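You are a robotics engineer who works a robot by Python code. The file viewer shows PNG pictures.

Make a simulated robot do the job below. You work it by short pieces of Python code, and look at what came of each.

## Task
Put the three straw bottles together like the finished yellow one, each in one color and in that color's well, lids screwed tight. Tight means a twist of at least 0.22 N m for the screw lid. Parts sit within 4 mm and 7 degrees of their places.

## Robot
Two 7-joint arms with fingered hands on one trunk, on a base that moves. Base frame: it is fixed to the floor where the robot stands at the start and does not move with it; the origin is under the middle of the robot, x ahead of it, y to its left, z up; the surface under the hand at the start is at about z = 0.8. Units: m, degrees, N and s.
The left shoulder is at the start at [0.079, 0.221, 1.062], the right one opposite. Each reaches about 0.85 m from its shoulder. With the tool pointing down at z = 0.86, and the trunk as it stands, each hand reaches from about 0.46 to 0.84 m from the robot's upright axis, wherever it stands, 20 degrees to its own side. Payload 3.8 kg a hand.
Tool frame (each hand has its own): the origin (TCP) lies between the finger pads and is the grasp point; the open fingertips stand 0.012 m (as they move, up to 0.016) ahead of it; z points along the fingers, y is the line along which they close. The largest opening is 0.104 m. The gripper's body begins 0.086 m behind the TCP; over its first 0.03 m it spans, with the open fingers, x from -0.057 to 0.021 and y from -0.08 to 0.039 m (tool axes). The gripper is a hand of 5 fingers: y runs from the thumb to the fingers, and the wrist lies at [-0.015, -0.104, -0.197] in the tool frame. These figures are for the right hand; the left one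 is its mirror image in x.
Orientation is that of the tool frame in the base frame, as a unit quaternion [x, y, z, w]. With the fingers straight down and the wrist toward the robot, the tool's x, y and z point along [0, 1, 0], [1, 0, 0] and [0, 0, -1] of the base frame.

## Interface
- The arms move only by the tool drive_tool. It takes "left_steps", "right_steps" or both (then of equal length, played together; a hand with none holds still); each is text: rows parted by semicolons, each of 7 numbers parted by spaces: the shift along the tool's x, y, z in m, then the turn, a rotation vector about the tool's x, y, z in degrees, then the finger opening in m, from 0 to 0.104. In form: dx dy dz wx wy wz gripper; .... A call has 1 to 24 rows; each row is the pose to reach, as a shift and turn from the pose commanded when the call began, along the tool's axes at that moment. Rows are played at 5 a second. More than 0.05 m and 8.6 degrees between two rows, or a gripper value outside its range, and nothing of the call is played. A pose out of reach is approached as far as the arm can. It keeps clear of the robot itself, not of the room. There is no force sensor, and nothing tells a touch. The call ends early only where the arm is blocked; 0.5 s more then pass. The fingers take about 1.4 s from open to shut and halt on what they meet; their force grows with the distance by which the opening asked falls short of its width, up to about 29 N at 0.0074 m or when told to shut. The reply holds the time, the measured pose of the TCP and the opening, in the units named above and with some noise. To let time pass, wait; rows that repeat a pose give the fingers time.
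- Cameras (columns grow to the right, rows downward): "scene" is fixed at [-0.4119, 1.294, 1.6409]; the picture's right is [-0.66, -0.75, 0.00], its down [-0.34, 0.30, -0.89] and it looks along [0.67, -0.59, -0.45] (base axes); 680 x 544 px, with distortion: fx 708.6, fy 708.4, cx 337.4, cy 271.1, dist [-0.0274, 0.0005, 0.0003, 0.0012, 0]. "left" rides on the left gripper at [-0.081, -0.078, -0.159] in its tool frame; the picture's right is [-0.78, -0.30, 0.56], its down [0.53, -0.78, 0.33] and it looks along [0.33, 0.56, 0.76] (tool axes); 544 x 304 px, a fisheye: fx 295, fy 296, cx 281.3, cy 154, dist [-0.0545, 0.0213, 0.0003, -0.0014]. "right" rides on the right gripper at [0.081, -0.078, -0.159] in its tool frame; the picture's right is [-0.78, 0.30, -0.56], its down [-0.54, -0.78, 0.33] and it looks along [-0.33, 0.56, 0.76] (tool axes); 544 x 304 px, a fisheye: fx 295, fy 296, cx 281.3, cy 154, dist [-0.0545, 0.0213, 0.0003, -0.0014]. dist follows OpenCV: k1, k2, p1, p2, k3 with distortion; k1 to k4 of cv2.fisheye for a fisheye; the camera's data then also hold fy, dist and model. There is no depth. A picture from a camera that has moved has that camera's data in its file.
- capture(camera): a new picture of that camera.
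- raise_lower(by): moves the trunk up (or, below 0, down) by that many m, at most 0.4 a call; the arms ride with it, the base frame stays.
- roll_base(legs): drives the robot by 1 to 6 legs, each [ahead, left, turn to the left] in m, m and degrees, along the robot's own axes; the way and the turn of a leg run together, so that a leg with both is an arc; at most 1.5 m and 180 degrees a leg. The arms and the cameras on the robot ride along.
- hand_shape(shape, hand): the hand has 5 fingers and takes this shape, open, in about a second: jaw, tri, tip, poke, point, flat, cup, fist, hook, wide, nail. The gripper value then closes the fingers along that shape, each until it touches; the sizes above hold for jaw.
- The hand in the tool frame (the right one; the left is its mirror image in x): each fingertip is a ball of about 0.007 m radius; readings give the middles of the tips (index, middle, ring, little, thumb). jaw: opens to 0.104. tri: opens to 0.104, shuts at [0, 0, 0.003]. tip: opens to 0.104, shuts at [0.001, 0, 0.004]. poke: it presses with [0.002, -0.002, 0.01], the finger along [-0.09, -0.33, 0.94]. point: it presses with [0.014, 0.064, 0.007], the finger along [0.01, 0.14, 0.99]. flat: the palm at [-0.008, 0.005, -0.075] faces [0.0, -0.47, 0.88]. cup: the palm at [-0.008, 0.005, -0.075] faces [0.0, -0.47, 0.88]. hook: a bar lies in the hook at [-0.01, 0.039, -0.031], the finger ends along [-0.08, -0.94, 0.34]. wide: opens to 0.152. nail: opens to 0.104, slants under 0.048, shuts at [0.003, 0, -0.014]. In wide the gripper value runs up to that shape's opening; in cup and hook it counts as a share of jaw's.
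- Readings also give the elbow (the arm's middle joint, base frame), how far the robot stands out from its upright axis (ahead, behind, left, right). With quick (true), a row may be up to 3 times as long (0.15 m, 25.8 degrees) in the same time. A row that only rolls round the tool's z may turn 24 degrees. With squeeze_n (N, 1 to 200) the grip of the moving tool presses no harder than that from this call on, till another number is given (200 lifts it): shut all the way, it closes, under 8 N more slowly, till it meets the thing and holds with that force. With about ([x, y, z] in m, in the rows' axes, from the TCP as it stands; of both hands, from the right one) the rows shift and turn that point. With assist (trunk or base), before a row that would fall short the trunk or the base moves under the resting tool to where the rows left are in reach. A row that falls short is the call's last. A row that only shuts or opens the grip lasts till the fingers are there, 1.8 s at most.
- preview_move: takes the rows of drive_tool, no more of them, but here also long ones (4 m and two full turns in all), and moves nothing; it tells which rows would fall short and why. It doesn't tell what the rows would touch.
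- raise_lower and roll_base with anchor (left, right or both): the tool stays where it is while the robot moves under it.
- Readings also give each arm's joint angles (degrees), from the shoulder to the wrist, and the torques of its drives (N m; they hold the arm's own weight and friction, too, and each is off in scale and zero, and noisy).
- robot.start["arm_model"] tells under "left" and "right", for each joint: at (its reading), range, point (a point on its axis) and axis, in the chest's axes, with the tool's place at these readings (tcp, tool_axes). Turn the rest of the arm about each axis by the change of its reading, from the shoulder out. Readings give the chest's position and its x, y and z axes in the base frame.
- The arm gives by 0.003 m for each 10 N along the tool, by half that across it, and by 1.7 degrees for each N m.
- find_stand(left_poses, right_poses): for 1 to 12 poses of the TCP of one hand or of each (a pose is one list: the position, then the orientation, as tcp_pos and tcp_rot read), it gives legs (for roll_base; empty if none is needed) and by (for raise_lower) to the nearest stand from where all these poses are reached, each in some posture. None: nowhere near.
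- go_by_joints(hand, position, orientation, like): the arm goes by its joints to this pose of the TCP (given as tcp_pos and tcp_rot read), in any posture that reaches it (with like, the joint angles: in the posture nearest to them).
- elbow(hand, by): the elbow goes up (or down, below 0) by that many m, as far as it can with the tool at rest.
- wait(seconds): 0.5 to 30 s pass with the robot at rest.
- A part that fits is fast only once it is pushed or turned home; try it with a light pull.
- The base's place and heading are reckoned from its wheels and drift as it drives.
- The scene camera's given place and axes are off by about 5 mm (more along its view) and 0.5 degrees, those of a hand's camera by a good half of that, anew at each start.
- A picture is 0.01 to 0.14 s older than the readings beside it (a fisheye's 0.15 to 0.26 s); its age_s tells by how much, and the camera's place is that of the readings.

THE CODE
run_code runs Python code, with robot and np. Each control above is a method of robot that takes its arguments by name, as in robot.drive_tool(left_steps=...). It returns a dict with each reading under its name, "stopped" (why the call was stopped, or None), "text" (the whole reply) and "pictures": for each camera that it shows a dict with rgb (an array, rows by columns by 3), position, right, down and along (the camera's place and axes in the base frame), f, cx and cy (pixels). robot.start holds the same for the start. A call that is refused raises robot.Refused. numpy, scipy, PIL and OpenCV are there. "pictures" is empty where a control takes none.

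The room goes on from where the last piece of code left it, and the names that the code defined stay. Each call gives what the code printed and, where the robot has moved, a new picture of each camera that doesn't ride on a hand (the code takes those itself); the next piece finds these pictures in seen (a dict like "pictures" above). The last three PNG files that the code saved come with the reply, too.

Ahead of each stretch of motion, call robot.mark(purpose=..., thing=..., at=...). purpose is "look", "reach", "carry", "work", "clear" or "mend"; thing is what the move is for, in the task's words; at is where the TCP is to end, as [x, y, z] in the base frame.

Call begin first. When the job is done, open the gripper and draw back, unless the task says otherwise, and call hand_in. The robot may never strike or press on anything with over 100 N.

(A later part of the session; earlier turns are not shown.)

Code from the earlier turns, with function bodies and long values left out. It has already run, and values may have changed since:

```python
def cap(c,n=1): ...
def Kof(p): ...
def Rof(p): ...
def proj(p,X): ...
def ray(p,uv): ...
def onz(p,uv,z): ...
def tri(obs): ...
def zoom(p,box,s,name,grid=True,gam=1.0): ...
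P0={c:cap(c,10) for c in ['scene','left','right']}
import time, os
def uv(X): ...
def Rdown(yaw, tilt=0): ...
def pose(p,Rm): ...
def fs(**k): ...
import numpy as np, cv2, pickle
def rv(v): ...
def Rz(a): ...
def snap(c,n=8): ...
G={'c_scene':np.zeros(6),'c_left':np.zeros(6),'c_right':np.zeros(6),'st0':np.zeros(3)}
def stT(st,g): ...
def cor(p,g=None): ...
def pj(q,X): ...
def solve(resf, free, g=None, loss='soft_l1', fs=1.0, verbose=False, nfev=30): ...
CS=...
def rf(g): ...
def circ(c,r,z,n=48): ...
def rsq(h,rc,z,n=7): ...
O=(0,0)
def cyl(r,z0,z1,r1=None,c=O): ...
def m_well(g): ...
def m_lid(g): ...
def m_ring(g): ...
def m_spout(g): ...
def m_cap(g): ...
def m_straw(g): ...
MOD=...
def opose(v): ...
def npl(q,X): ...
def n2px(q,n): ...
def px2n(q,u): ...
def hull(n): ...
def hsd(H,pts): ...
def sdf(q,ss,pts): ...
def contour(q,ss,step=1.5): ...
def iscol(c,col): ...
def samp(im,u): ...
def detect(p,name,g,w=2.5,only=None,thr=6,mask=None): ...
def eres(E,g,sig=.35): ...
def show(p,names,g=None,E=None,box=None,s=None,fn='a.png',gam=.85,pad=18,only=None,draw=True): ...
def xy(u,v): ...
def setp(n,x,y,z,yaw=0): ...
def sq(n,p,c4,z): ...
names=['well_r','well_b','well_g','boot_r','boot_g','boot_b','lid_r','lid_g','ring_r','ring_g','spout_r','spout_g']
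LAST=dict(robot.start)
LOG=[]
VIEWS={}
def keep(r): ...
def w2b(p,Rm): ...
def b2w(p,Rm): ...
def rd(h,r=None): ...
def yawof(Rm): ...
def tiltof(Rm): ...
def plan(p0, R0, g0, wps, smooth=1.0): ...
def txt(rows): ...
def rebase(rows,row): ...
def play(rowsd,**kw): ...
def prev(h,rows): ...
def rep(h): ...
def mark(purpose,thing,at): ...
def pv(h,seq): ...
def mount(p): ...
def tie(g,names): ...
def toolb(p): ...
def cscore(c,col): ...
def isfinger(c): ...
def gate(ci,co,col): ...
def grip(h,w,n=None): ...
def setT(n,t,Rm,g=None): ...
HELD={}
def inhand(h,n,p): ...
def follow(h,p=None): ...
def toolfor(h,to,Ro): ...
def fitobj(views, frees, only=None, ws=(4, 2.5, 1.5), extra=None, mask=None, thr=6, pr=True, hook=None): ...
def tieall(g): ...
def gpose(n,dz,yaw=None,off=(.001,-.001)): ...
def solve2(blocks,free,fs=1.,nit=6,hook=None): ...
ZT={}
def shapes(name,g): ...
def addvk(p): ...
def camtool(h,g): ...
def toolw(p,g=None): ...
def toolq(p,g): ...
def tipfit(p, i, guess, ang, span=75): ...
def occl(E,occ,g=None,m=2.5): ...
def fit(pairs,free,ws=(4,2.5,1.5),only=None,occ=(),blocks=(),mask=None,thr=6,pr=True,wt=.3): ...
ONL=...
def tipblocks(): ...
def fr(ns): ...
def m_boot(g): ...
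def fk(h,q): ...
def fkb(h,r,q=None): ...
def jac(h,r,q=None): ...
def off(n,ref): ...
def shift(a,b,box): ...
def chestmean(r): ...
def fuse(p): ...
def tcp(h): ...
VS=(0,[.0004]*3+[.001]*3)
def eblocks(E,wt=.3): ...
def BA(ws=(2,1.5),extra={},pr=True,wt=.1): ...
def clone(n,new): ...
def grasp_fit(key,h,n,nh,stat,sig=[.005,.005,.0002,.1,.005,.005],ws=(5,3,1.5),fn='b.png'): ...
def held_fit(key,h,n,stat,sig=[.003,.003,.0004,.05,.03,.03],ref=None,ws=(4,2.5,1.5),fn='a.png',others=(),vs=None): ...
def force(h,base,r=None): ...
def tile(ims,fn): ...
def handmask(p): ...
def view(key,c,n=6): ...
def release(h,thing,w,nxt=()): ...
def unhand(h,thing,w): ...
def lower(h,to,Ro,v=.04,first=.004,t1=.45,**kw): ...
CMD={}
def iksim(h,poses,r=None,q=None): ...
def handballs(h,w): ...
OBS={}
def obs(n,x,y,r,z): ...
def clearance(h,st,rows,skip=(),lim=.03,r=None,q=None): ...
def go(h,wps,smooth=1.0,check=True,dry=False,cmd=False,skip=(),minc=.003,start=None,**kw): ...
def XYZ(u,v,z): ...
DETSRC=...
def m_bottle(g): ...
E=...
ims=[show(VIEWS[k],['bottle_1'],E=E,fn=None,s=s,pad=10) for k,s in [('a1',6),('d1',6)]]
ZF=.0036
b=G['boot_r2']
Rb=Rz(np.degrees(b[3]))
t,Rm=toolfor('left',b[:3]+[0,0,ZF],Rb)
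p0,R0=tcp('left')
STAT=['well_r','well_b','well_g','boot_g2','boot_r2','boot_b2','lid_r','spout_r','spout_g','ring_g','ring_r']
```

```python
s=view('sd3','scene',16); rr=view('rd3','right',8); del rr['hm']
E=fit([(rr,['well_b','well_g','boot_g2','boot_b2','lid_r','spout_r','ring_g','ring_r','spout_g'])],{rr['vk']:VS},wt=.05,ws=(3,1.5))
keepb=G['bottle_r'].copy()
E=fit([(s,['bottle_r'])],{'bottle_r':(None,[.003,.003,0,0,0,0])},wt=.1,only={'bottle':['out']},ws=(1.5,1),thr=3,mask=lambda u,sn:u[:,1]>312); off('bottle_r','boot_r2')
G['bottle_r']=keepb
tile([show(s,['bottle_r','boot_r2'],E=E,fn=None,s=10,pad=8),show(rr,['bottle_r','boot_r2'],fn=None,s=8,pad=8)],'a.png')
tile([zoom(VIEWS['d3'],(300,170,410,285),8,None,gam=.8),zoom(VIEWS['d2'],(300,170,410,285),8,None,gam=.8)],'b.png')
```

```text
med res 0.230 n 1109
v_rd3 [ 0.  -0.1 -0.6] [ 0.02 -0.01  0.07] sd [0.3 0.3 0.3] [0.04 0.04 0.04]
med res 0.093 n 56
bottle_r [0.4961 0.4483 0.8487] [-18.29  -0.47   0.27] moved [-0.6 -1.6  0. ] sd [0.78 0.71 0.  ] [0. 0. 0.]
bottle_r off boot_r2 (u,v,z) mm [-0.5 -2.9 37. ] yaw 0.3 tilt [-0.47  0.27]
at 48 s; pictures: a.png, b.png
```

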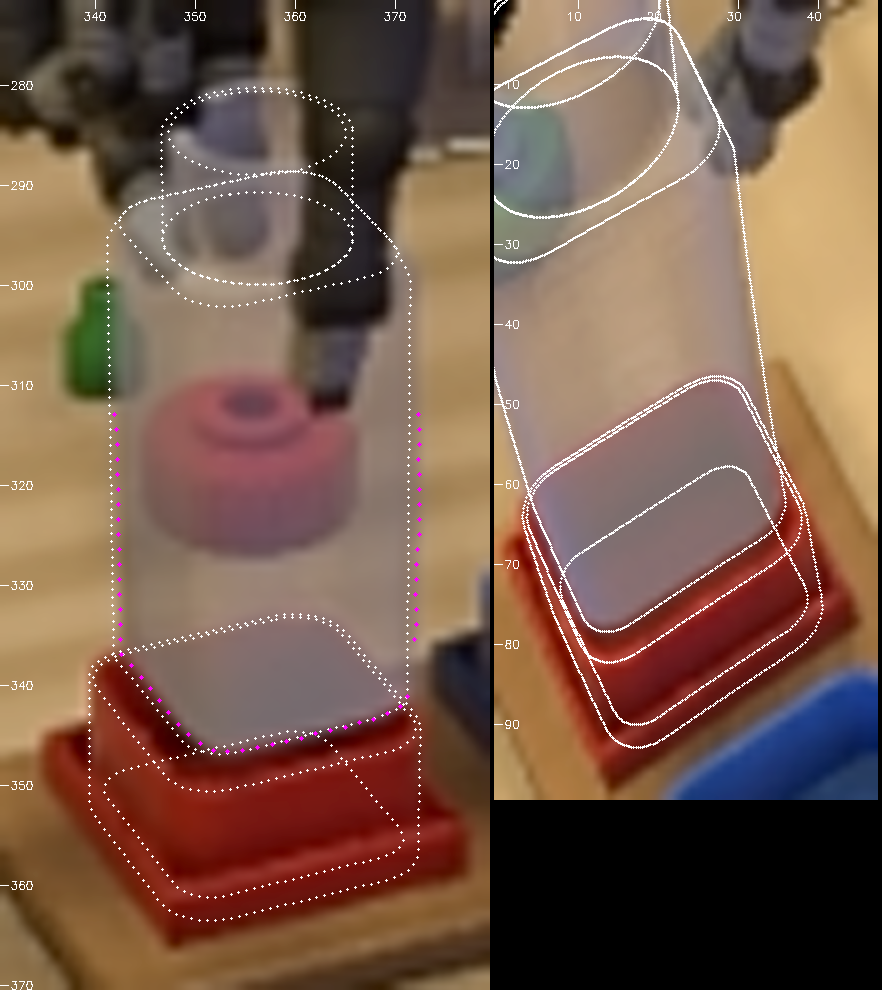

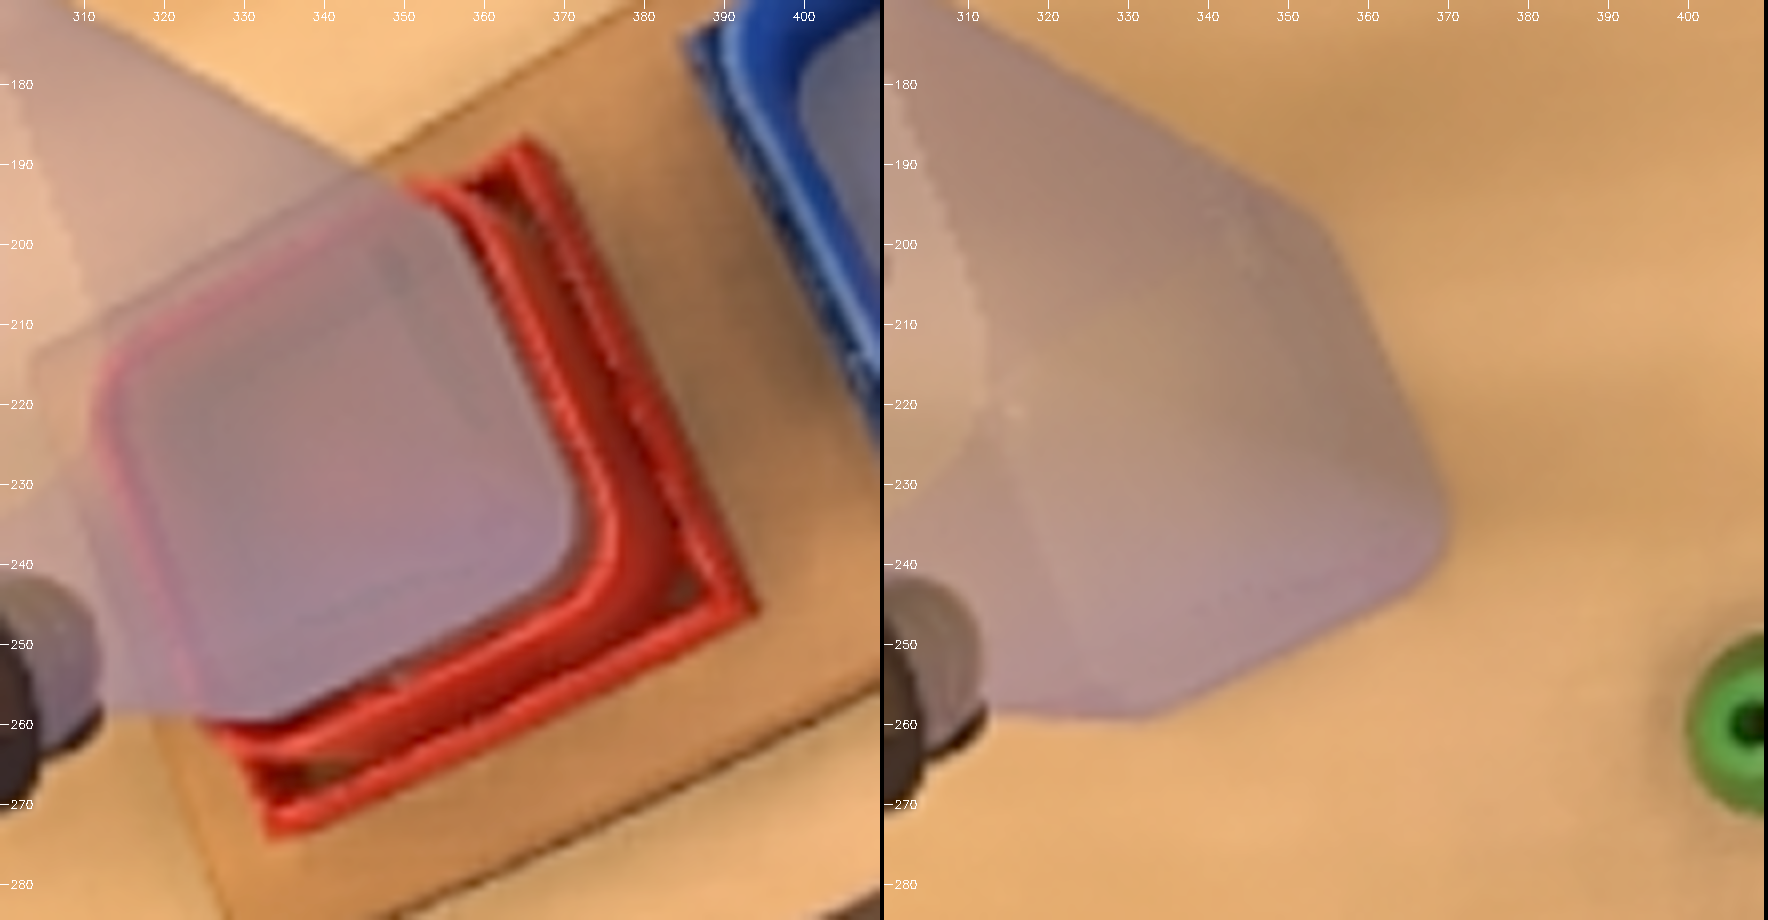

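```python
PAIRS=[(VIEWS[k],names+['bottle_1']) for k in ['0scene','0left','a1']]+[(VIEWS[k],names) for k in ['0right','a2']]+[(VIEWS['a7'],['well_r','well_b','well_g','boot_r','boot_b','ring_g','ring_r','boot_g2']),
 (VIEWS['b1'],['boot_r','ring_g','ring_r']),(VIEWS['b5'],['well_r','well_b','well_g','boot_g2','lid_r','spout_r','spout_g','boot_r2','boot_b','bottle_1']),(VIEWS['c6'],['well_b','well_g','boot_g2','boot_b2','spout_r','lid_r','ring_g']),
 (VIEWS['d1'],['bottle_1','spout_g']),(VIEWS['d3'],['well_b','well_g','boot_g2','boot_b2','spout_r','lid_r','spout_g','ring_g','ring_r']),(rr,['well_b','well_g','boot_g2','boot_b2','spout_r','lid_r','spout_g','ring_g','ring_r']),(s,['well_b','well_g','boot_g2','boot_b2','spout_r','lid_g','ring_g','ring_r'])]
def BA(ws=(1.5,),extra={},pr=True,wt=.1):
    ns=sorted({n for p,l in PAIRS for n in l}); kinds={n.split('_')[0] for n in ns}
    free={**fr(ns),**{'d_'+k:(None,.002) for k in kinds},**CS,'zt':(.8,.002),'zb':(.812,.004),**{p['vk']:VS for p,l in PAIRS if 'vk' in p},**{'b_'+c:(0,.1) for c in P0},**extra}
    t=time.time(); E=fit(PAIRS,free,ws=ws,blocks=tipblocks(),pr=pr,wt=wt); print(time.time()-t); return E
# a well's outline hidden by its boot, and a boot's foot hidden by its well, are left out
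_detect=detect
def detect(p,name,g,w=2.5,only=None,thr=6,mask=None):
    E=_detect(p,name,g,w,only,thr,mask); k,c=name.split('_'); c=c[0]
    if k=='well' and p['rd']['clock']>=TSEAT[c]: E=occl([e for e in E if e[2]=='out'],['boot_%s2'%c],g)
    if k=='boot' and name.endswith('2'):
        q=cor(p,g); o=[]; Rm,t=opose(g[name]); t=t.copy(); t[2]=g['zb'][0]; low=np.vstack([rsq(.0287,.011,0),rsq(.0287,.011,.013)])@Rm.T+t; top=rsq(.0287,.011,.031)@Rm.T+t
        for e in E:
            if e[2]=='out':
                kk=(sdf(q,[low],e[3])*e[4]>1)|(abs(sdf(q,[top],e[3])*e[4])<2)
                if kk.sum()>2: o.append((*e[:3],e[3][kk],e[4][kk],e[5][kk]))
            else: o.append(e)
        E=o
    return E
TSEAT={'g':14,'r':23,'b':37.2}
E=BA(ws=(1.5,1.5))
for c in 'rbg': off('boot_%s2'%c,'well_'+c)
```

```text
med res 0.123 n 15769
boot_b [0.734  0.2974 0.8002] [8.83 0.   0.  ] moved [ 0.4  0.  -0.3] sd [0.67 0.39 0.  ] [0.36 0.   0.  ]
boot_b2 [0.4673 0.3661 0.8124] [-18.98   0.     0.  ] moved [-0.1  0.1  0.7] sd [0.57 0.37 0.  ] [0.29 0.   0.  ]
boot_g [0.6326 0.4494 0.8002] [-21.14   0.     0.  ] moved [ 0.3  0.2 -0.3] sd [0.61 0.39 0.  ] [0.23 0.   0.  ]
boot_g2 [0.4388 0.2806 0.8124] [-19.19   0.     0.  ] moved [-0.4 -0.1  0.7] sd [0.57 0.36 0.  ] [0.17 0.   0.  ]
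boot_r [0.5874 0.2252 0.8002] [-27.15   0.     0.  ] moved [ 0.2 -0.2 -0.3] sd [0.61 0.35 0.  ] [0.19 0.   0.  ]
boot_r2 [0.4972 0.451  0.8124] [-18.49   0.     0.  ] moved [-0.3  0.1  0.7] sd [0.59 0.4  0.  ] [0.38 0.   0.  ]
bottle_1 [0.7256 0.3938 0.8002] [4.57 0.   0.  ] moved [ 0.2  0.1 -0.3] sd [0.63 0.4  0.  ] [0.34 0.   0.  ]
lid_g [0.5429 0.5993 0.8002] [0. 0. 0.] moved [ 0.1  0.1 -0.3] sd [0.7  0.57 0.  ] [0. 0. 0.]
lid_r [0.6093 0.3493 0.8002] [0. 0. 0.] moved [ 0.2  0.  -0.3] sd [0.6  0.35 0.  ] [0. 0. 0.]
ring_g [0.5915 0.1313 0.8002] [-21.88   0.     0.  ] moved [ 0.1 -0.8 -0.3] sd [0.65 0.38 0.  ] [0.27 0.   0.  ]
ring_r [0.5602 0.0557 0.8002] [-3.4  0.   0. ] moved [-0.1 -1.1 -0.3] sd [0.68 0.44 0.  ] [0.28 0.   0.  ]
spout_g [0.6711 0.3391 0.8002] [0. 0. 0.] moved [ 0.4 -0.1 -0.3] sd [0.62 0.38 0.  ] [0. 0. 0.]
spout_r [0.5263 0.2715 0.8002] [0. 0. 0.] moved [ 0.  -0.1 -0.3] sd [0.6  0.37 0.  ] [0. 0. 0.]
well_b [0.4679 0.3662 0.8124] [-18.71   0.     0.  ] moved [0.1 0.  0.7] sd [0.56 0.36 0.  ] [0.09 0.   0.  ]
well_g [0.4389 0.281  0.8124] [-18.7   0.    0. ] moved [0.1 0.  0.7] sd [0.57 0.36 0.  ] [0.12 0.   0.  ]
well_r [0.4967 0.4514 0.8124] [-18.54   0.     0.  ] moved [0.  0.1 0.7] sd [0.58 0.39 0.  ] [0.17 0.   0.  ]
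d_ring [0.0246 0.0195 0.0074 0.035  0.0135 0.0091] [0.0001 0.0001 0.0002 0.0001 0.0001 0.0001]
d_boot [0.0287 0.011  0.0314 0.0008 0.0257 0.0036 0.0313] [0.0001 0.0001 0.0002 0.0001 0.0002 0.0003 0.0002]
d_spout [0.0095 0.0133 0.0045 0.026 ] [0.0001 0.0004 0.002  0.002 ]
d_well [0.0339 0.0297 0.0108] [0.0001 0.0001 0.0002]
d_bottle [0.025  0.0084 0.0996 0.019  0.1285 0.0176 0.0237 0.0111 0.1047 0.0022] [0.0001 0.0006 0.0008 0.0001 0.0002 0.0001 0.0001 0.0006 0.0002 0.0005]
d_lid [0.0246 0.018  0.011  0.0253 0.0066] [0.0001 0.0003 0.002  0.0002 0.0001]
c_scene [ 1.2 -1.4 -0.8] [ 0.13  0.39 -0.15] sd [2.5 2.1 2.1] [0.07 0.09 0.06]
c_left [ 2.   0.6 -0.1] [-0.02 -0.12 -0.2 ] sd [0.4 0.4 0.8] [0.05 0.04 0.05]
c_right [-1.   2.1 -3.8] [ 0.1   0.27 -0.21] sd [0.6 0.6 1. ] [0.08 0.09 0.07]
zt [0.8002] [0.0008]
zb [0.8124] [0.0007]
v_0left [ 0.2 -0.1  0.2] [-0.07  0.   -0.  ] sd [0.3 0.3 0.3] [0.04 0.04 0.04]
v_a1 [0.2 0.1 0.1] [-0.01 -0.01  0.05] sd [0.2 0.2 0.2] [0.04 0.04 0.03]
v_0right [0.1 0.1 0.5] [-0.02  0.02 -0.05] sd [0.3 0.3 0.3] [0.05 0.05 0.05]
v_a2 [-0.2  0.2 -0. ] [0.03 0.   0.01] sd [0.2 0.2 0.2] [0.04 0.04 0.04]
v_a7 [-0.  -0.3 -0.2] [-0.    0.02 -0.01] sd [0.2 0.2 0.2] [0.04 0.04 0.04]
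v_b1 [-0.3 -0.4  0.7] [-0.03 -0.02 -0.02] sd [0.3 0.3 0.3] [0.05 0.05 0.05]
v_b5 [ 0.  -0.2  0.1] [0.01 0.   0.01] sd [0.2 0.2 0.2] [0.04 0.04 0.03]
v_c6 [-0.4  0.4  0. ] [0.02 0.   0.  ] sd [0.2 0.2 0.2] [0.05 0.05 0.04]
v_d1 [-0.   0.1 -0.2] [ 0.   -0.   -0.01] sd [0.3 0.3 0.3] [0.05 0.05 0.05]
v_d3 [ 0.3 -0.  -0.9] [ 0.04 -0.01 -0.03] sd [0.3 0.3 0.3] [0.04 0.04 0.04]
v_rd3 [ 0.1 -0.  -0.4] [ 0.01 -0.01  0.04] sd [0.3 0.3 0.3] [0.05 0.05 0.05]
b_scene [-0.1103] [0.0413]
b_left [-0.1291] [0.045]
b_right [-0.134] [0.0325]
17.423155546188354
boot_r2 off well_r (u,v,z) mm [ 0.6 -0.3  0. ] yaw 0.04 tilt [0. 0.]
boot_b2 off well_b (u,v,z) mm [-0.5 -0.3  0. ] yaw -0.27 tilt [0. 0.]
boot_g2 off well_g (u,v,z) mm [ 0.  -0.5  0. ] yaw -0.49 tilt [0. 0.]
at 48 s; pictures: none, as the robot has not moved
```

```python
G['v_d2']=G['v_d1'].copy(); p=VIEWS['d2']; G['bottle_t']=G['bottle_1'].copy()
E=fit([(p,['bottle_t'])],{'bottle_t':(None,[.004,.004,0,.05,.02,.02])},wt=.1,ws=(3,2,1.5)); inhand('left','bottle_t',p); HELD['left']=('bottle_r',*HELD['left'][1:]); H0=HELD['left']
p=VIEWS['d3']; follow('left',p); off('bottle_r','boot_r2'); b0=G['bottle_r'].copy()
for vs,nm in [([p],'left'),([s],'scene'),([rr],'right'),([p,s,rr],'all')]:
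    G['bottle_r']=b0.copy()
    E=fit([(v,['bottle_r']) for v in vs],{'bottle_r':(None,[.002,.002,.0005,.01,.005,.005])},wt=.1,ws=(1.5,1.5),thr=4,pr=False); print(nm); off('bottle_r','boot_r2')
inhand('left','bottle_r',p)
tile([show(s,['bottle_r','boot_r2'],E=E,fn=None,s=10,pad=8),show(rr,['bottle_r','boot_r2'],E=E,fn=None,s=8,pad=8)],'a.png')
```

```text
med res 0.189 n 298
bottle_t [0.7241 0.3933 0.8002] [ 5.35 -0.82  0.25] moved [-1.5 -0.5  0. ] sd [0.19 0.18 0.  ] [0.53 0.11 0.12]
in hand bottle_t [-0.0006 -0.0028  0.0948] yaw -0.63 axis [0.54 0.35]
bottle_r off boot_r2 (u,v,z) mm [-0.3 -0.1 36.3] yaw 0.33 tilt [0.17 0.21]
left
bottle_r off boot_r2 (u,v,z) mm [-0.2 -1.  36.4] yaw 0.25 tilt [-0.31  0.32]
scene
bottle_r off boot_r2 (u,v,z) mm [-0.4 -2.  36.4] yaw 0.39 tilt [0.15 0.3 ]
right
bottle_r off boot_r2 (u,v,z) mm [-0.5 -0.1 36.5] yaw 0.3 tilt [-0.23  0.33]
all
bottle_r off boot_r2 (u,v,z) mm [-0.5 -1.3 37.3] yaw 0.3 tilt [-0.31  0.23]
in hand bottle_r [-0.0019 -0.003   0.0938] yaw -0.66 axis [1.01 0.22]
at 48 s; pictures: a.png
```

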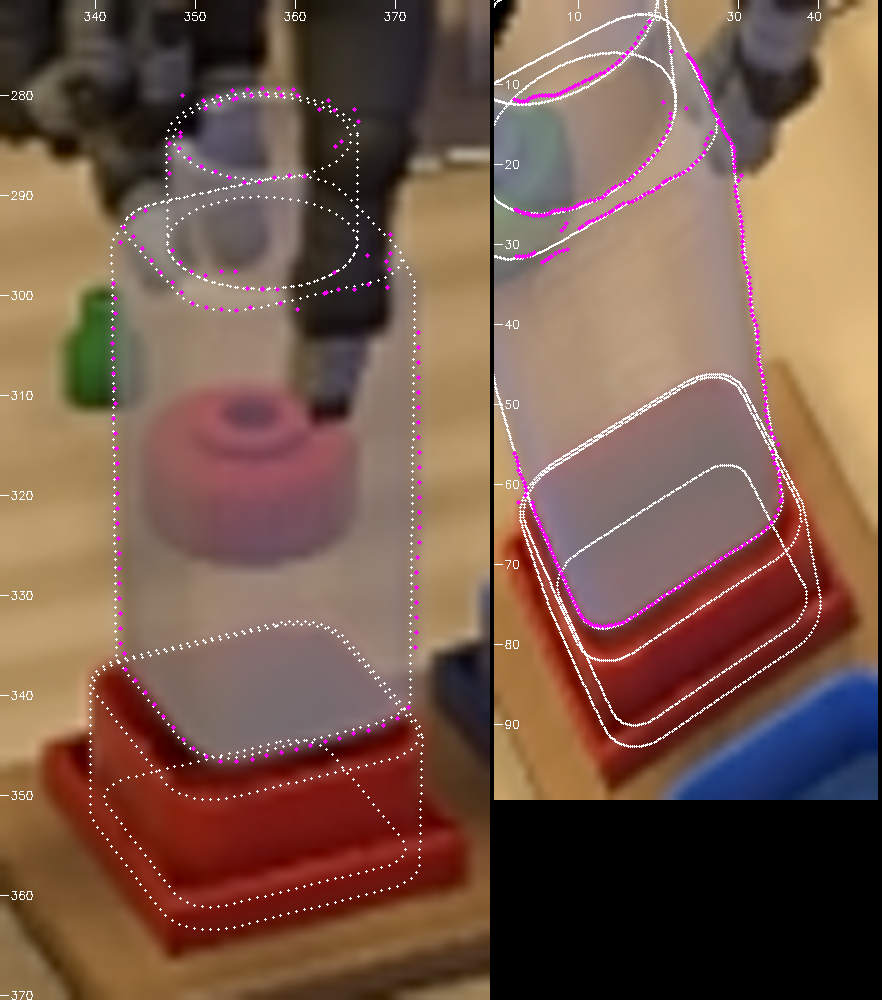

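```python
G['bottle_r']=b0.copy(); E=fit([(p,['bottle_r'])],{'bottle_r':(None,[.002,.002,.0003,.01,.005,.005])},wt=.1,ws=(1.5,1.5),thr=4,pr=False); inhand('left','bottle_r',p)
b=G['boot_r2']; Rb=Rz(np.degrees(b[3])); base=dict(LAST)
lower('left',b[:3]+[0,0,ZF-.001],Rb,v=.035,first=.002); force('left',base)
p=held_fit('d4','left','bottle_r',STAT,ref='boot_r2',sig=[.003,.003,.002,.05,.03,.03])
```

```text
in hand bottle_r [-0.0016 -0.0027  0.0948] yaw -0.71 axis [1.04 0.31]
   clear: {} elbow end [0.074 0.511 1.109] q [ 52. 102. -37. 105. 106. -52. -12.] ikerr 0.0001
left t=50.7 tcp [0.4997 0.45   0.9105] yaw -17.98 tilt [0.99 0.61] grip 0.0378 q [55.1, 100.9, -39.5, 105.2, 105.1, -52.5, -12.4] tq [5.51, 7.63, 6.82, -1.18, -0.04, 0.67, -0.07]
   actual-aim uvz mm [ 0.4 -0.1  0.7] deg [-0.15 -0.45 -0.19] elbow [0.0708, 0.5129, 1.0999]
dtq [-1.09 -0.62 -1.09 -0.14 -0.22 -0.14 -0.08] F uvz [-0.7 -0.8  2.9] M uvz [-0.01 -0.01  0.03]
med res 0.116 n 1152
v_d4 [-0.3 -0.2 -0.6] [ 0.02 -0.06 -0.02] sd [0.2 0.2 0.2] [0.04 0.04 0.04]
med res 0.221 n 283
bottle_r [0.5024 0.4521 0.8153] [-19.55   0.79  -2.54] moved [4.7 2.1 0.3] sd [0.28 0.2  0.52] [0.57 0.12 0.15]
in hand bottle_r [0.0019 0.0011 0.0946] yaw -1.56 axis [-0.68 -1.47]
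bottle_r off boot_r2 (u,v,z) mm [4.6 2.7 2.9] yaw -1.06 tilt [ 0.79 -2.54]
at 51 s; pictures: scene, a.png
```

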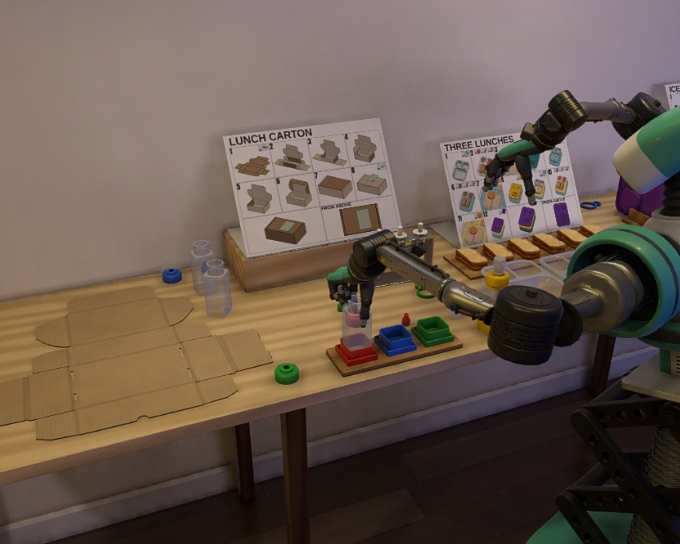

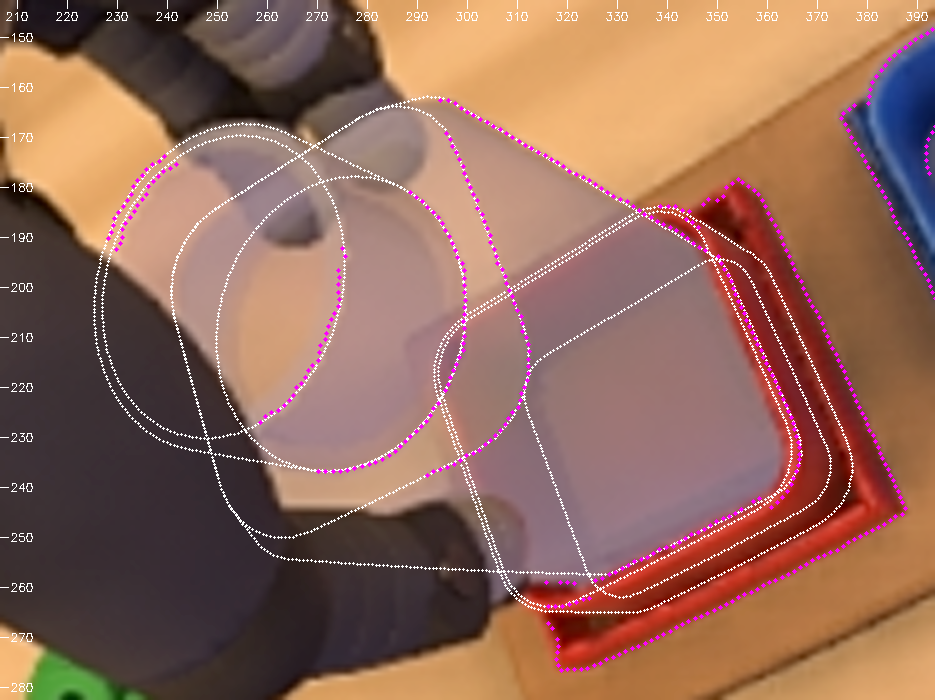

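```python
HELD['left']=('bottle_r',np.array([-.0016,-.0027,.0948]),H0[2]); 
INB={}
_detect2=detect
def detect(p,name,g,w=2.5,only=None,thr=6,mask=None):
    E=_detect2(p,name,g,w,only,thr,mask)
    if name in INB: E=[e for e in E if e[2]!='out']+occl([e for e in E if e[2]=='out'],[INB[name]],g,3)
    return E
INB['bottle_r']='boot_r2'
p=VIEWS['d4']; follow('left',p); E=fit([(p,['bottle_r'])],{'bottle_r':(None,[.001,.001,.002,.02,.01,.01])},wt=.1,ws=(2,1.5),thr=4); inhand('left','bottle_r',p); off('bottle_r','boot_r2')
c0,Rc=CMD['left']; mark('work','bottle',c0-[0,0,.004])
go('left',[(c0-[0,0,.0045],None,None,.012)],cmd=True); force('left',base)
p=held_fit('d5','left','bottle_r',STAT,ref='boot_r2',sig=[.001,.001,.002,.02,.01,.01],ws=(2,1.5))
```

```text
med res 0.164 n 196
bottle_r [0.4984 0.4505 0.8149] [-18.79  -0.07  -0.55] moved [ 0.7  0.5 -0.1] sd [0.63 0.42 0.5 ] [0.63 0.24 0.29]
in hand bottle_r [-0.0009 -0.0022  0.0949] yaw -0.79 axis [0.75 0.15]
bottle_r off boot_r2 (u,v,z) mm [ 1.3 -0.1  2.5] yaw -0.3 tilt [-0.07 -0.55]
   clear: {} elbow end [0.073 0.511 1.105] q [ 54. 101. -40. 105. 105. -52. -12.] ikerr 0.0002
left t=51.8 tcp [0.4991 0.4493 0.9087] yaw -17.93 tilt [1.05 0.66] grip 0.0372 q [55.0, 100.9, -39.7, 105.3, 105.0, -52.1, -12.4] tq [2.61, 6.52, 4.39, -0.68, -0.16, -0.1, -0.07]
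   actual-aim uvz mm [ 0.2 -0.9  3.4] deg [-0.08 -0.49 -0.14] elbow [0.0708, 0.5129, 1.0999]
dtq [-3.99 -1.73 -3.52  0.36 -0.34 -0.91 -0.08] F uvz [-0.1 -0.3  8.8] M uvz [-0.   -0.03 -0.01]
med res 0.102 n 1153
v_d5 [-0.1 -0.3 -0.3] [-0.01 -0.04 -0.02] sd [0.2 0.2 0.2] [0.04 0.04 0.04]
med res 0.159 n 186
bottle_r [0.4991 0.4504 0.8142] [-18.75  -0.03  -0.67] moved [0.3 0.3 0.1] sd [0.62 0.44 0.52] [0.66 0.25 0.29]
in hand bottle_r [-0.0005 -0.002   0.0948] yaw -0.81 axis [0.78 0.2 ]
bottle_r off boot_r2 (u,v,z) mm [2.  0.1 1.8] yaw -0.26 tilt [-0.03 -0.67]
at 52 s; pictures: scene, a.png
```

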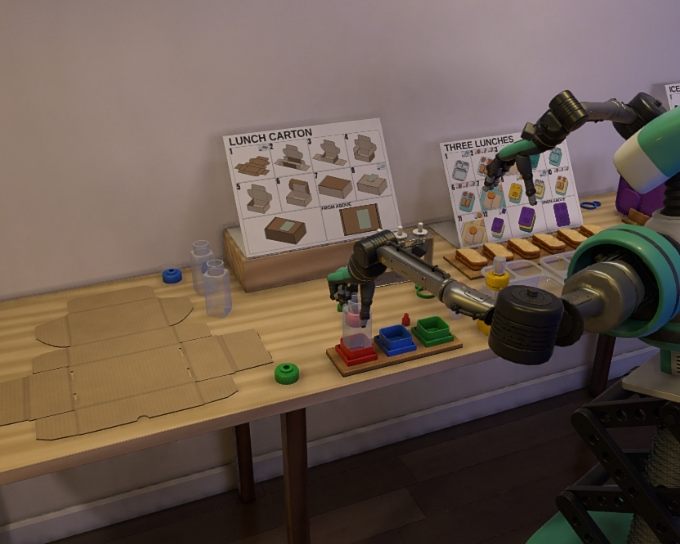

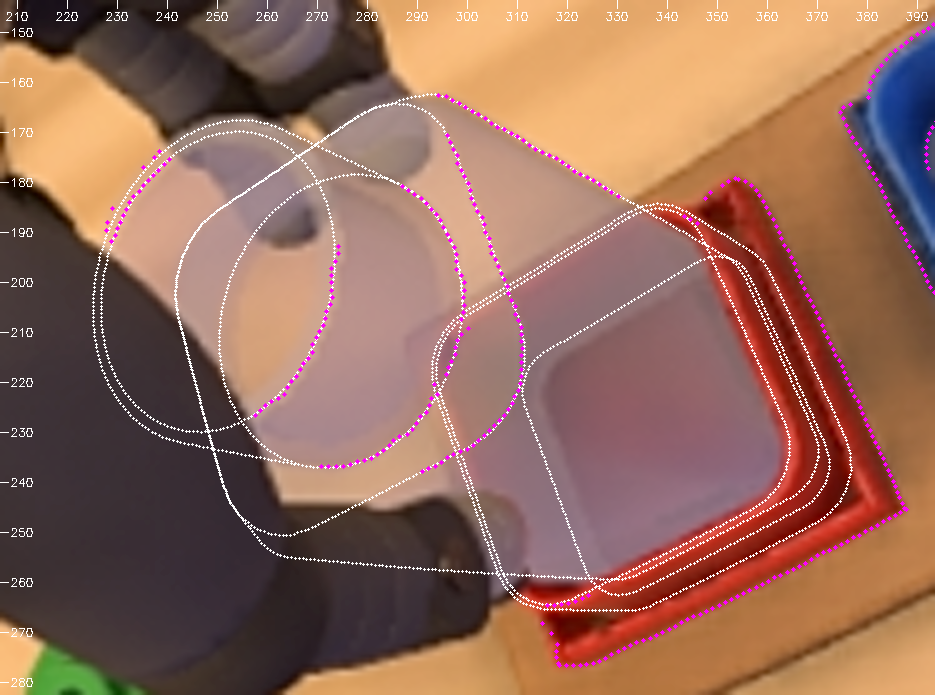

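```python
c0,Rc=CMD['left']; mark('clear','bottle',c0+[0,0,.006])
go('left',[(c0+[0,0,.005],None,.045,.02),(c0+[0,0,.007],None,.072,.006)],cmd=True)
def seat_bottle(key,h,c):
    n='bottle_'+c; b='boot_%s2'%c; p=view(key,h); G[n]=G[b].copy(); G[n][2]=G['zb'][0]+.003; INB[n]=b
    E=fit([(p,STAT)],{p['vk']:VS,b:(None,[.001,.001,0,.01,0,0])},occ=[n],wt=.1,ws=(2.5,1.5))
    G[n][:2]=G[b][:2]
    E+=fit([(p,[n])],{n:(None,[.0007,.0007,.0005,.02,.004,.004])},wt=.1,ws=(3,2,1.5),thr=4); off(n,b); show(p,[n,b],E=E); return p
p=seat_bottle('d6','left','r')
obs('bottle_r',*G['bottle_r'][:2],.029,.92); obs('bottle_r_neck',*G['bottle_r'][:2],.019,.944)
g=G['ring_r']; ya=np.degrees(g[3])-90; t,Rm=gpose('ring_r',.0112,yaw=ya,off=(.0005,-.002)); p0,R0=tcp('left')
wps=[(p0+[0,0,.06],None,None,.16),(p0+[.04,-.15,.07],Rdown(-50),.07,.22),(t+[0,.02,.09],Rm,None,.22),(t+[0,0,.035],Rm,None,.13)]
go('left',wps,dry=True,skip=['bottle_r'])
b=G['bottle_r']
go('left',wps+[(t,Rm,None,.1),(t+[0,0,.1],Rm,None,.1),(t+[-.01,.15,.18],Rdown(-20),None,.2),(b[:3]+[0,0,.17],Rdown(71.3),None,.2),(b[:3]+[0,0,.116],Rdown(71.3),None,.1)],dry=True,skip=['bottle_r'])
```

```text
clear: {} elbow end [0.074 0.511 1.101] q [ 56. 100. -39. 105. 104. -54. -12.] ikerr 0.0003
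left t=54.2 tcp [0.499  0.4481 0.9118] yaw -18.02 tilt [0.96 0.52] grip 0.0725 q [55.1, 101.1, -39.4, 105.5, 105.3, -52.5, -12.3] tq [6.72, 8.22, 7.83, -1.02, 0.1, 0.81, -0.02]
   actual-aim uvz mm [ 0.4 -2.  -0.5] deg [-0.25 -0.44 -0.23] elbow [0.0723, 0.511, 1.105]
med res 0.103 n 1151
v_d6 [-0.1  0.5 -0.7] [ 0.06 -0.   -0.03] sd [0.2 0.2 0.2] [0.04 0.04 0.04]
boot_r2 [0.4966 0.4509 0.8124] [-18.48   0.     0.  ] moved [-0.5 -0.1  0. ] sd [0.59 0.47 0.  ] [0.55 0.   0.  ]
med res 0.240 n 251
bottle_r [0.4969 0.4506 0.8152] [-18.62   0.09  -0.07] moved [ 0.3 -0.3 -0.2] sd [0.4  0.3  0.34] [0.59 0.16 0.18]
bottle_r off boot_r2 (u,v,z) mm [ 0.4 -0.2  2.8] yaw -0.14 tilt [ 0.09 -0.07]
   clear: {} elbow end [0.321 0.322 0.927] q [ 71.  24. -42.  83.  82. -91. -50.] ikerr 0.0003
16 rows: every row is in reach
   clear: {} elbow end [0.171 0.498 1.025] q [  69.   75.  -39.  111.   48. -113.   89.] ikerr 0.0171
46 rows: every row is in reach
at 54 s; pictures: scene, a.png
```

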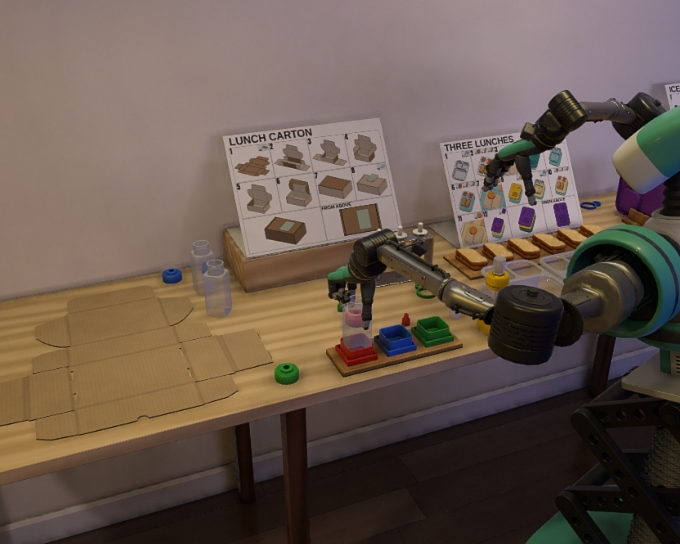

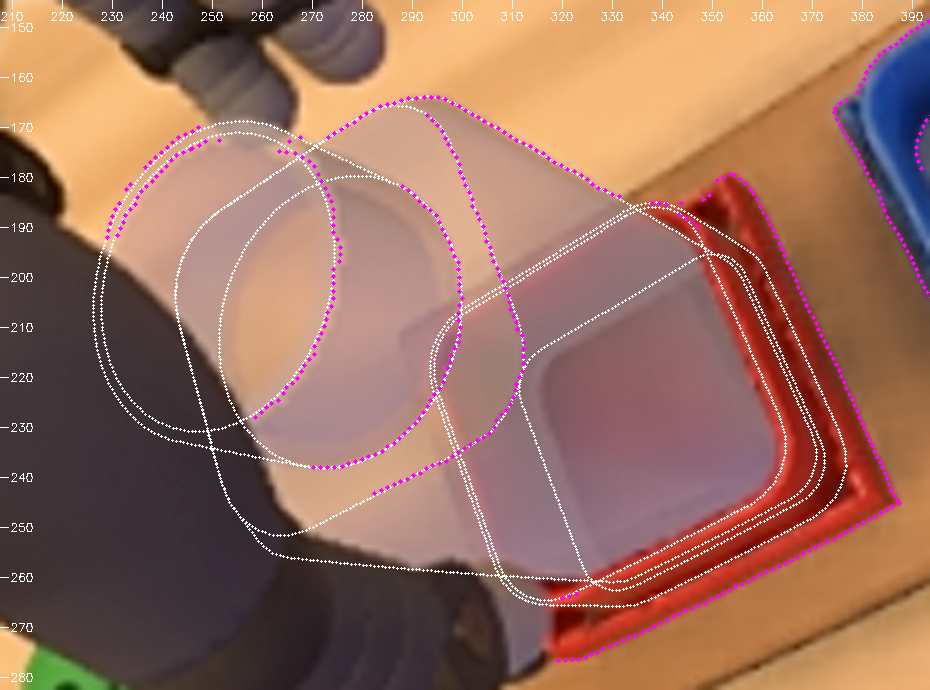

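```python
p0,R0=tcp('left'); mark('clear','bottle',p0+[0,0,.1])
r=keep(robot.raise_lower(by=0.1)); print(r['text'])
p=view('d7','left')
E=fit([(p,STAT)],{p['vk']:(0,[.002]*3+[.004]*3)},occ=['bottle_r'],wt=.1,ws=(4,2.5,1.5))
E+=fit([(p,['bottle_r'])],{'bottle_r':(None,[.0007,.0007,.0005,.02,.004,.004])},wt=.1,ws=(3,2,1.5),thr=4); im=show(p,STAT+['bottle_r'],E=E,box=(150,0,544,304),s=4)
```

```text
clock: 56.1
left_tcp_pos: [0.4987, 0.4511, 1.009]
left_tcp_rot: [0.809, 0.587, 0.008, -0.004]
left_grip_width: 0.0725
left_shape: tri
left_fingertips: [[-0.0086, 0.0427, 0.0033], [0.0093, 0.0433, 0.0034], [0.025, -0.0069, -0.0551], [0.0358, -0.0087, -0.0617], [-0.0002, -0.0434, 0.0036]]
left_joint angles: [44.0, 88.8, -31.6, 97.8, 95.8, -59.1, -11.2]
left_joint torques: [9.22, 9.31, 8.3, 0.45, 0.08, 0.7, 0.05]
left_elbow: [0.0727, 0.5121, 1.1718]
right_tcp_pos: [0.425, 0.0708, 1.1905]
right_tcp_rot: [0.707, 0.707, -0.002, 0.0]
right_grip_width: 0.1038
right_shape: jaw
right_fingertips: [[0.0062, 0.0588, 0.0034], [-0.011, 0.0587, 0.0041], [-0.0287, 0.0591, 0.0004], [-0.0429, 0.0573, -0.0185], [-0.0004, -0.0585, 0.0026]]
right_joint angles: [123.9, 14.0, -79.9, 99.1, -97.8, 99.1, -96.3]
right_joint torques: [14.04, 1.1, 7.61, -3.56, -0.75, 0.0, 0.02]
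right_elbow: [0.2977, -0.2617, 1.3101]
trunk travel left (down, up): [-0.25, 0.206]
robot x, y, heading: [-0.0013, 0.0013, -0.2]
stands out: [0.572, 0.316, 0.568, 0.321]
chest position: [0.0035, -0.0001, 1.1782]
chest axes: [[0.9936, 0.0, -0.1129], [0.0, 1.0, -0.0003], [0.1129, 0.0003, 0.9936]]
med res 0.106 n 1290
v_d7 [-0.6 -0.   1.7] [-0.04 -0.1   0.04] sd [0.6 0.4 0.5] [0.07 0.1  0.05]
med res 0.174 n 274
bottle_r [0.4971 0.4506 0.8149] [-18.91   0.09  -0.01] moved [ 0.1 -0.  -0.3] sd [0.38 0.35 0.41] [0.65 0.18 0.18]
at 56 s; pictures: scene, a.png
```

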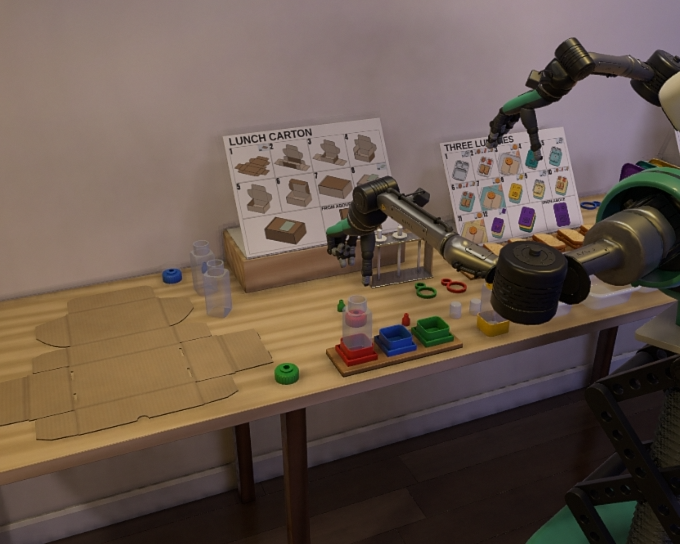

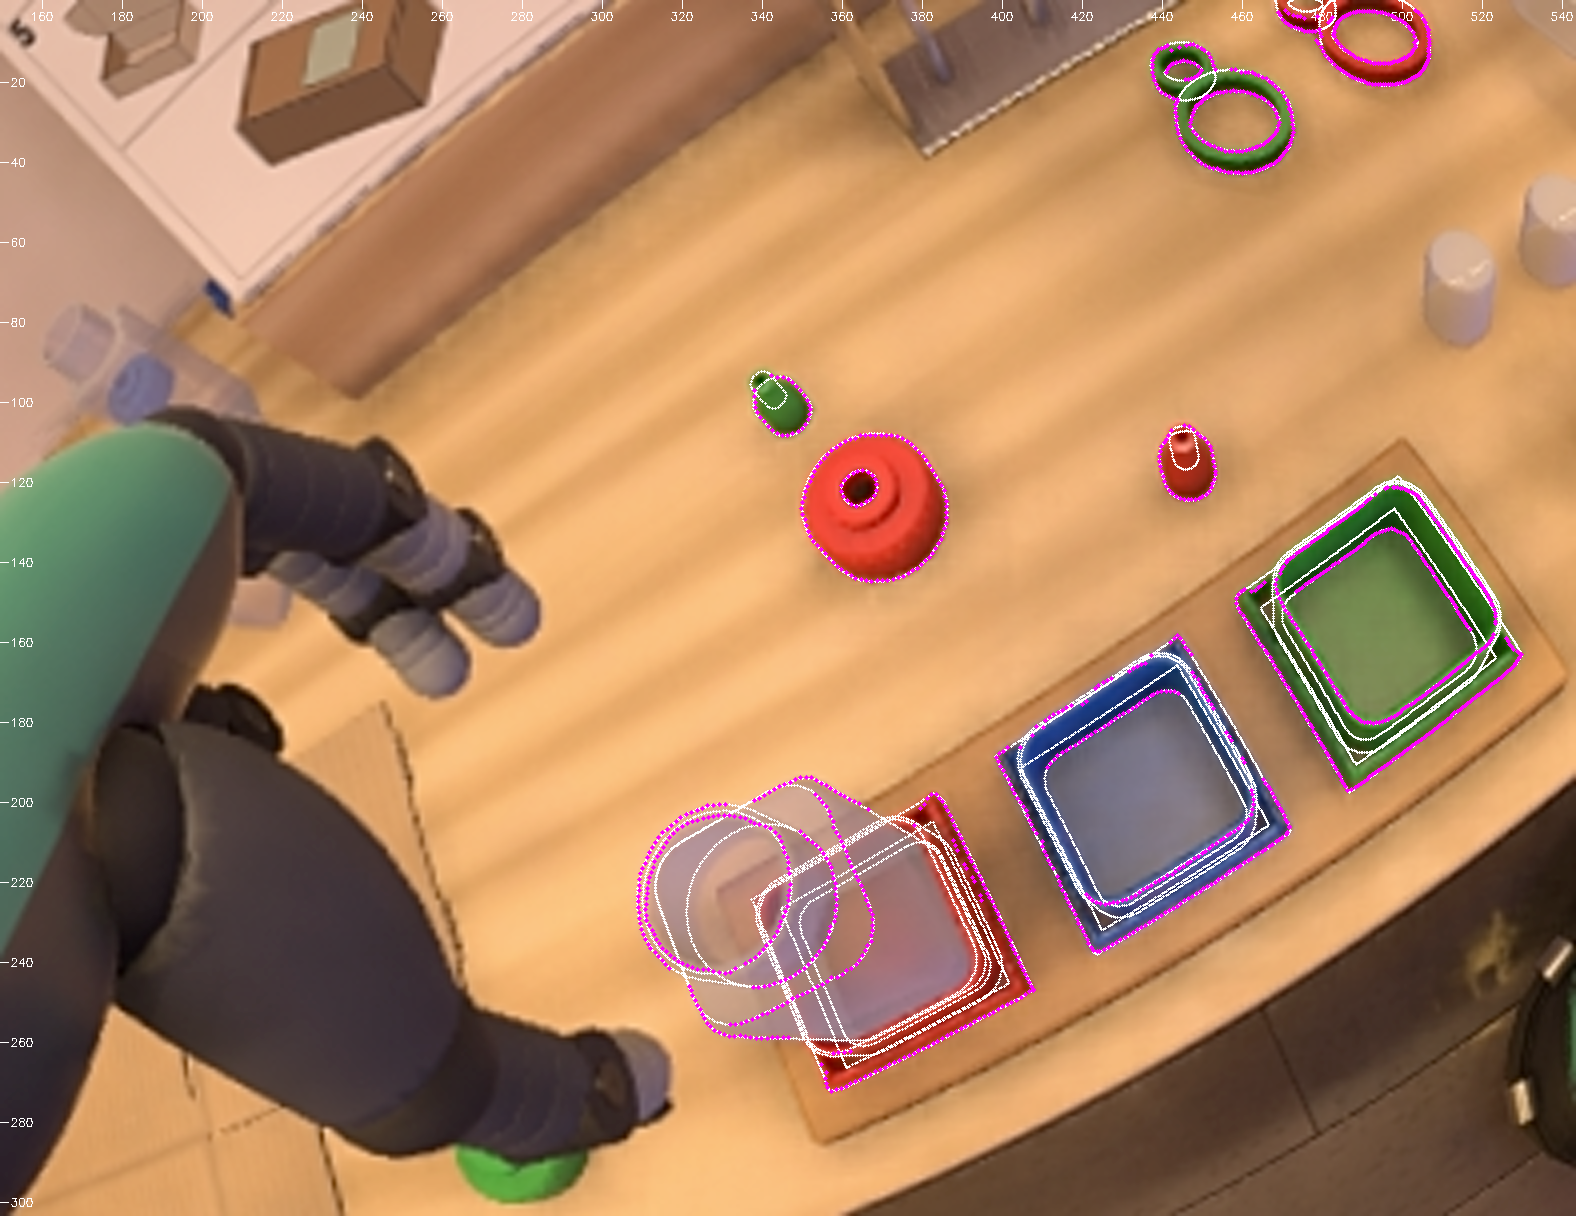

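```python
S,L,Rr=[cor(VIEWS[k]) for k in ['0scene','0left','0right']]
X=tri([(S,np.array((481,271))),(Rr,np.array((243,198.5)))]); print('lunchbox corner',X,uv(X[0]))
for z in (.83,.85): print(uv(onz(Rr,[(236,202),(200,240),(162,280),(256,200),(290,238)],z)))
print('sandwich board',uv(onz(Rr,[(247.5,188),(287,145)],.806)))
print('blue spout',tri([(S,np.array((204,267))),(cor(VIEWS['d7']),np.array((204.5,73.5)))]))
for i,u in enumerate(np.arange(.29,.47,.03)): obs('lunch%d'%i,*XYZ(u,.15,0)[:2],.025,.855)
for c in 'rbg': obs('boot_'+c,*G['well_'+c][:2],.04,.844)
for n in ['cap_1','cap_2']: ZT[n]='zt'
E=fit([(VIEWS[k],['cap_1','cap_2']) for k in ['0right','b1','d7','a7']]+[(VIEWS['0scene'],['cap_1']),(VIEWS['0left'],['cap_1'])],{'d_cap':(None,.002),**fr(['cap_1','cap_2'])},ws=(4,2.5,1.5),wt=.1)
for n in ['cap_1','cap_2']: obs(n,*G[n][:2],.014,.834)
tile([show(VIEWS[k],['cap_1','cap_2'],E=E,fn=None,s=6,pad=8) for k in ['a7','b1','0right']],'a.png')
g=G['ring_r']; ya=np.degrees(g[3])-90; t,Rm=gpose('ring_r',.0112,yaw=ya,off=(.0005,-.002)); p0,R0=tcp('left')
wps=[(p0+[.04,-.18,-.02],Rdown(-55),.068,.22),(t+[0,.015,.09],Rm,None,.22),(t+[0,0,.025],Rm,None,.13)]
go('left',wps+[(t,Rm,None,.1)],dry=True)
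```

```text
lunchbox corner (array([0.5227, 0.0112, 0.848 ]), [array([-0., -0.]), array([0. , 0.1])]) [0.4921 0.1765 0.848 ]
[[0.4878 0.1777 0.83  ]
 [0.3984 0.1787 0.83  ]
 [0.312  0.1797 0.83  ]
 [0.5182 0.155  0.83  ]
 [0.516  0.0635 0.83  ]]
[[0.4778 0.1813 0.85  ]
 [0.3926 0.1822 0.85  ]
 [0.3103 0.1832 0.85  ]
 [0.5068 0.1596 0.85  ]
 [0.5047 0.0724 0.85  ]]
sandwich board [[0.5355 0.1753 0.806 ]
 [0.6719 0.1761 0.806 ]]
blue spout (array([1.0582, 0.4736, 0.8136]), [array([-0. , -0.1]), array([0.1, 0.1])])
med res 0.287 n 790
d_cap [0.0133 0.0304 0.0121] [0.0001 0.0003 0.0001]
cap_1 [0.477  0.1589 0.8002] [0. 0. 0.] moved [-2.1 -0.8  0.2] sd [0.08 0.11 0.  ] [0. 0. 0.]
cap_2 [0.4555 0.1133 0.8002] [0. 0. 0.] moved [-1.4 -2.1  0.2] sd [0.12 0.14 0.  ] [0. 0. 0.]
   clear: {} elbow end [0.274 0.277 1.002] q [ 55.  15. -40.  60.  72. -82. -70.] ikerr 0.0003
16 rows: every row is in reach
at 56 s; pictures: scene, a.png
```

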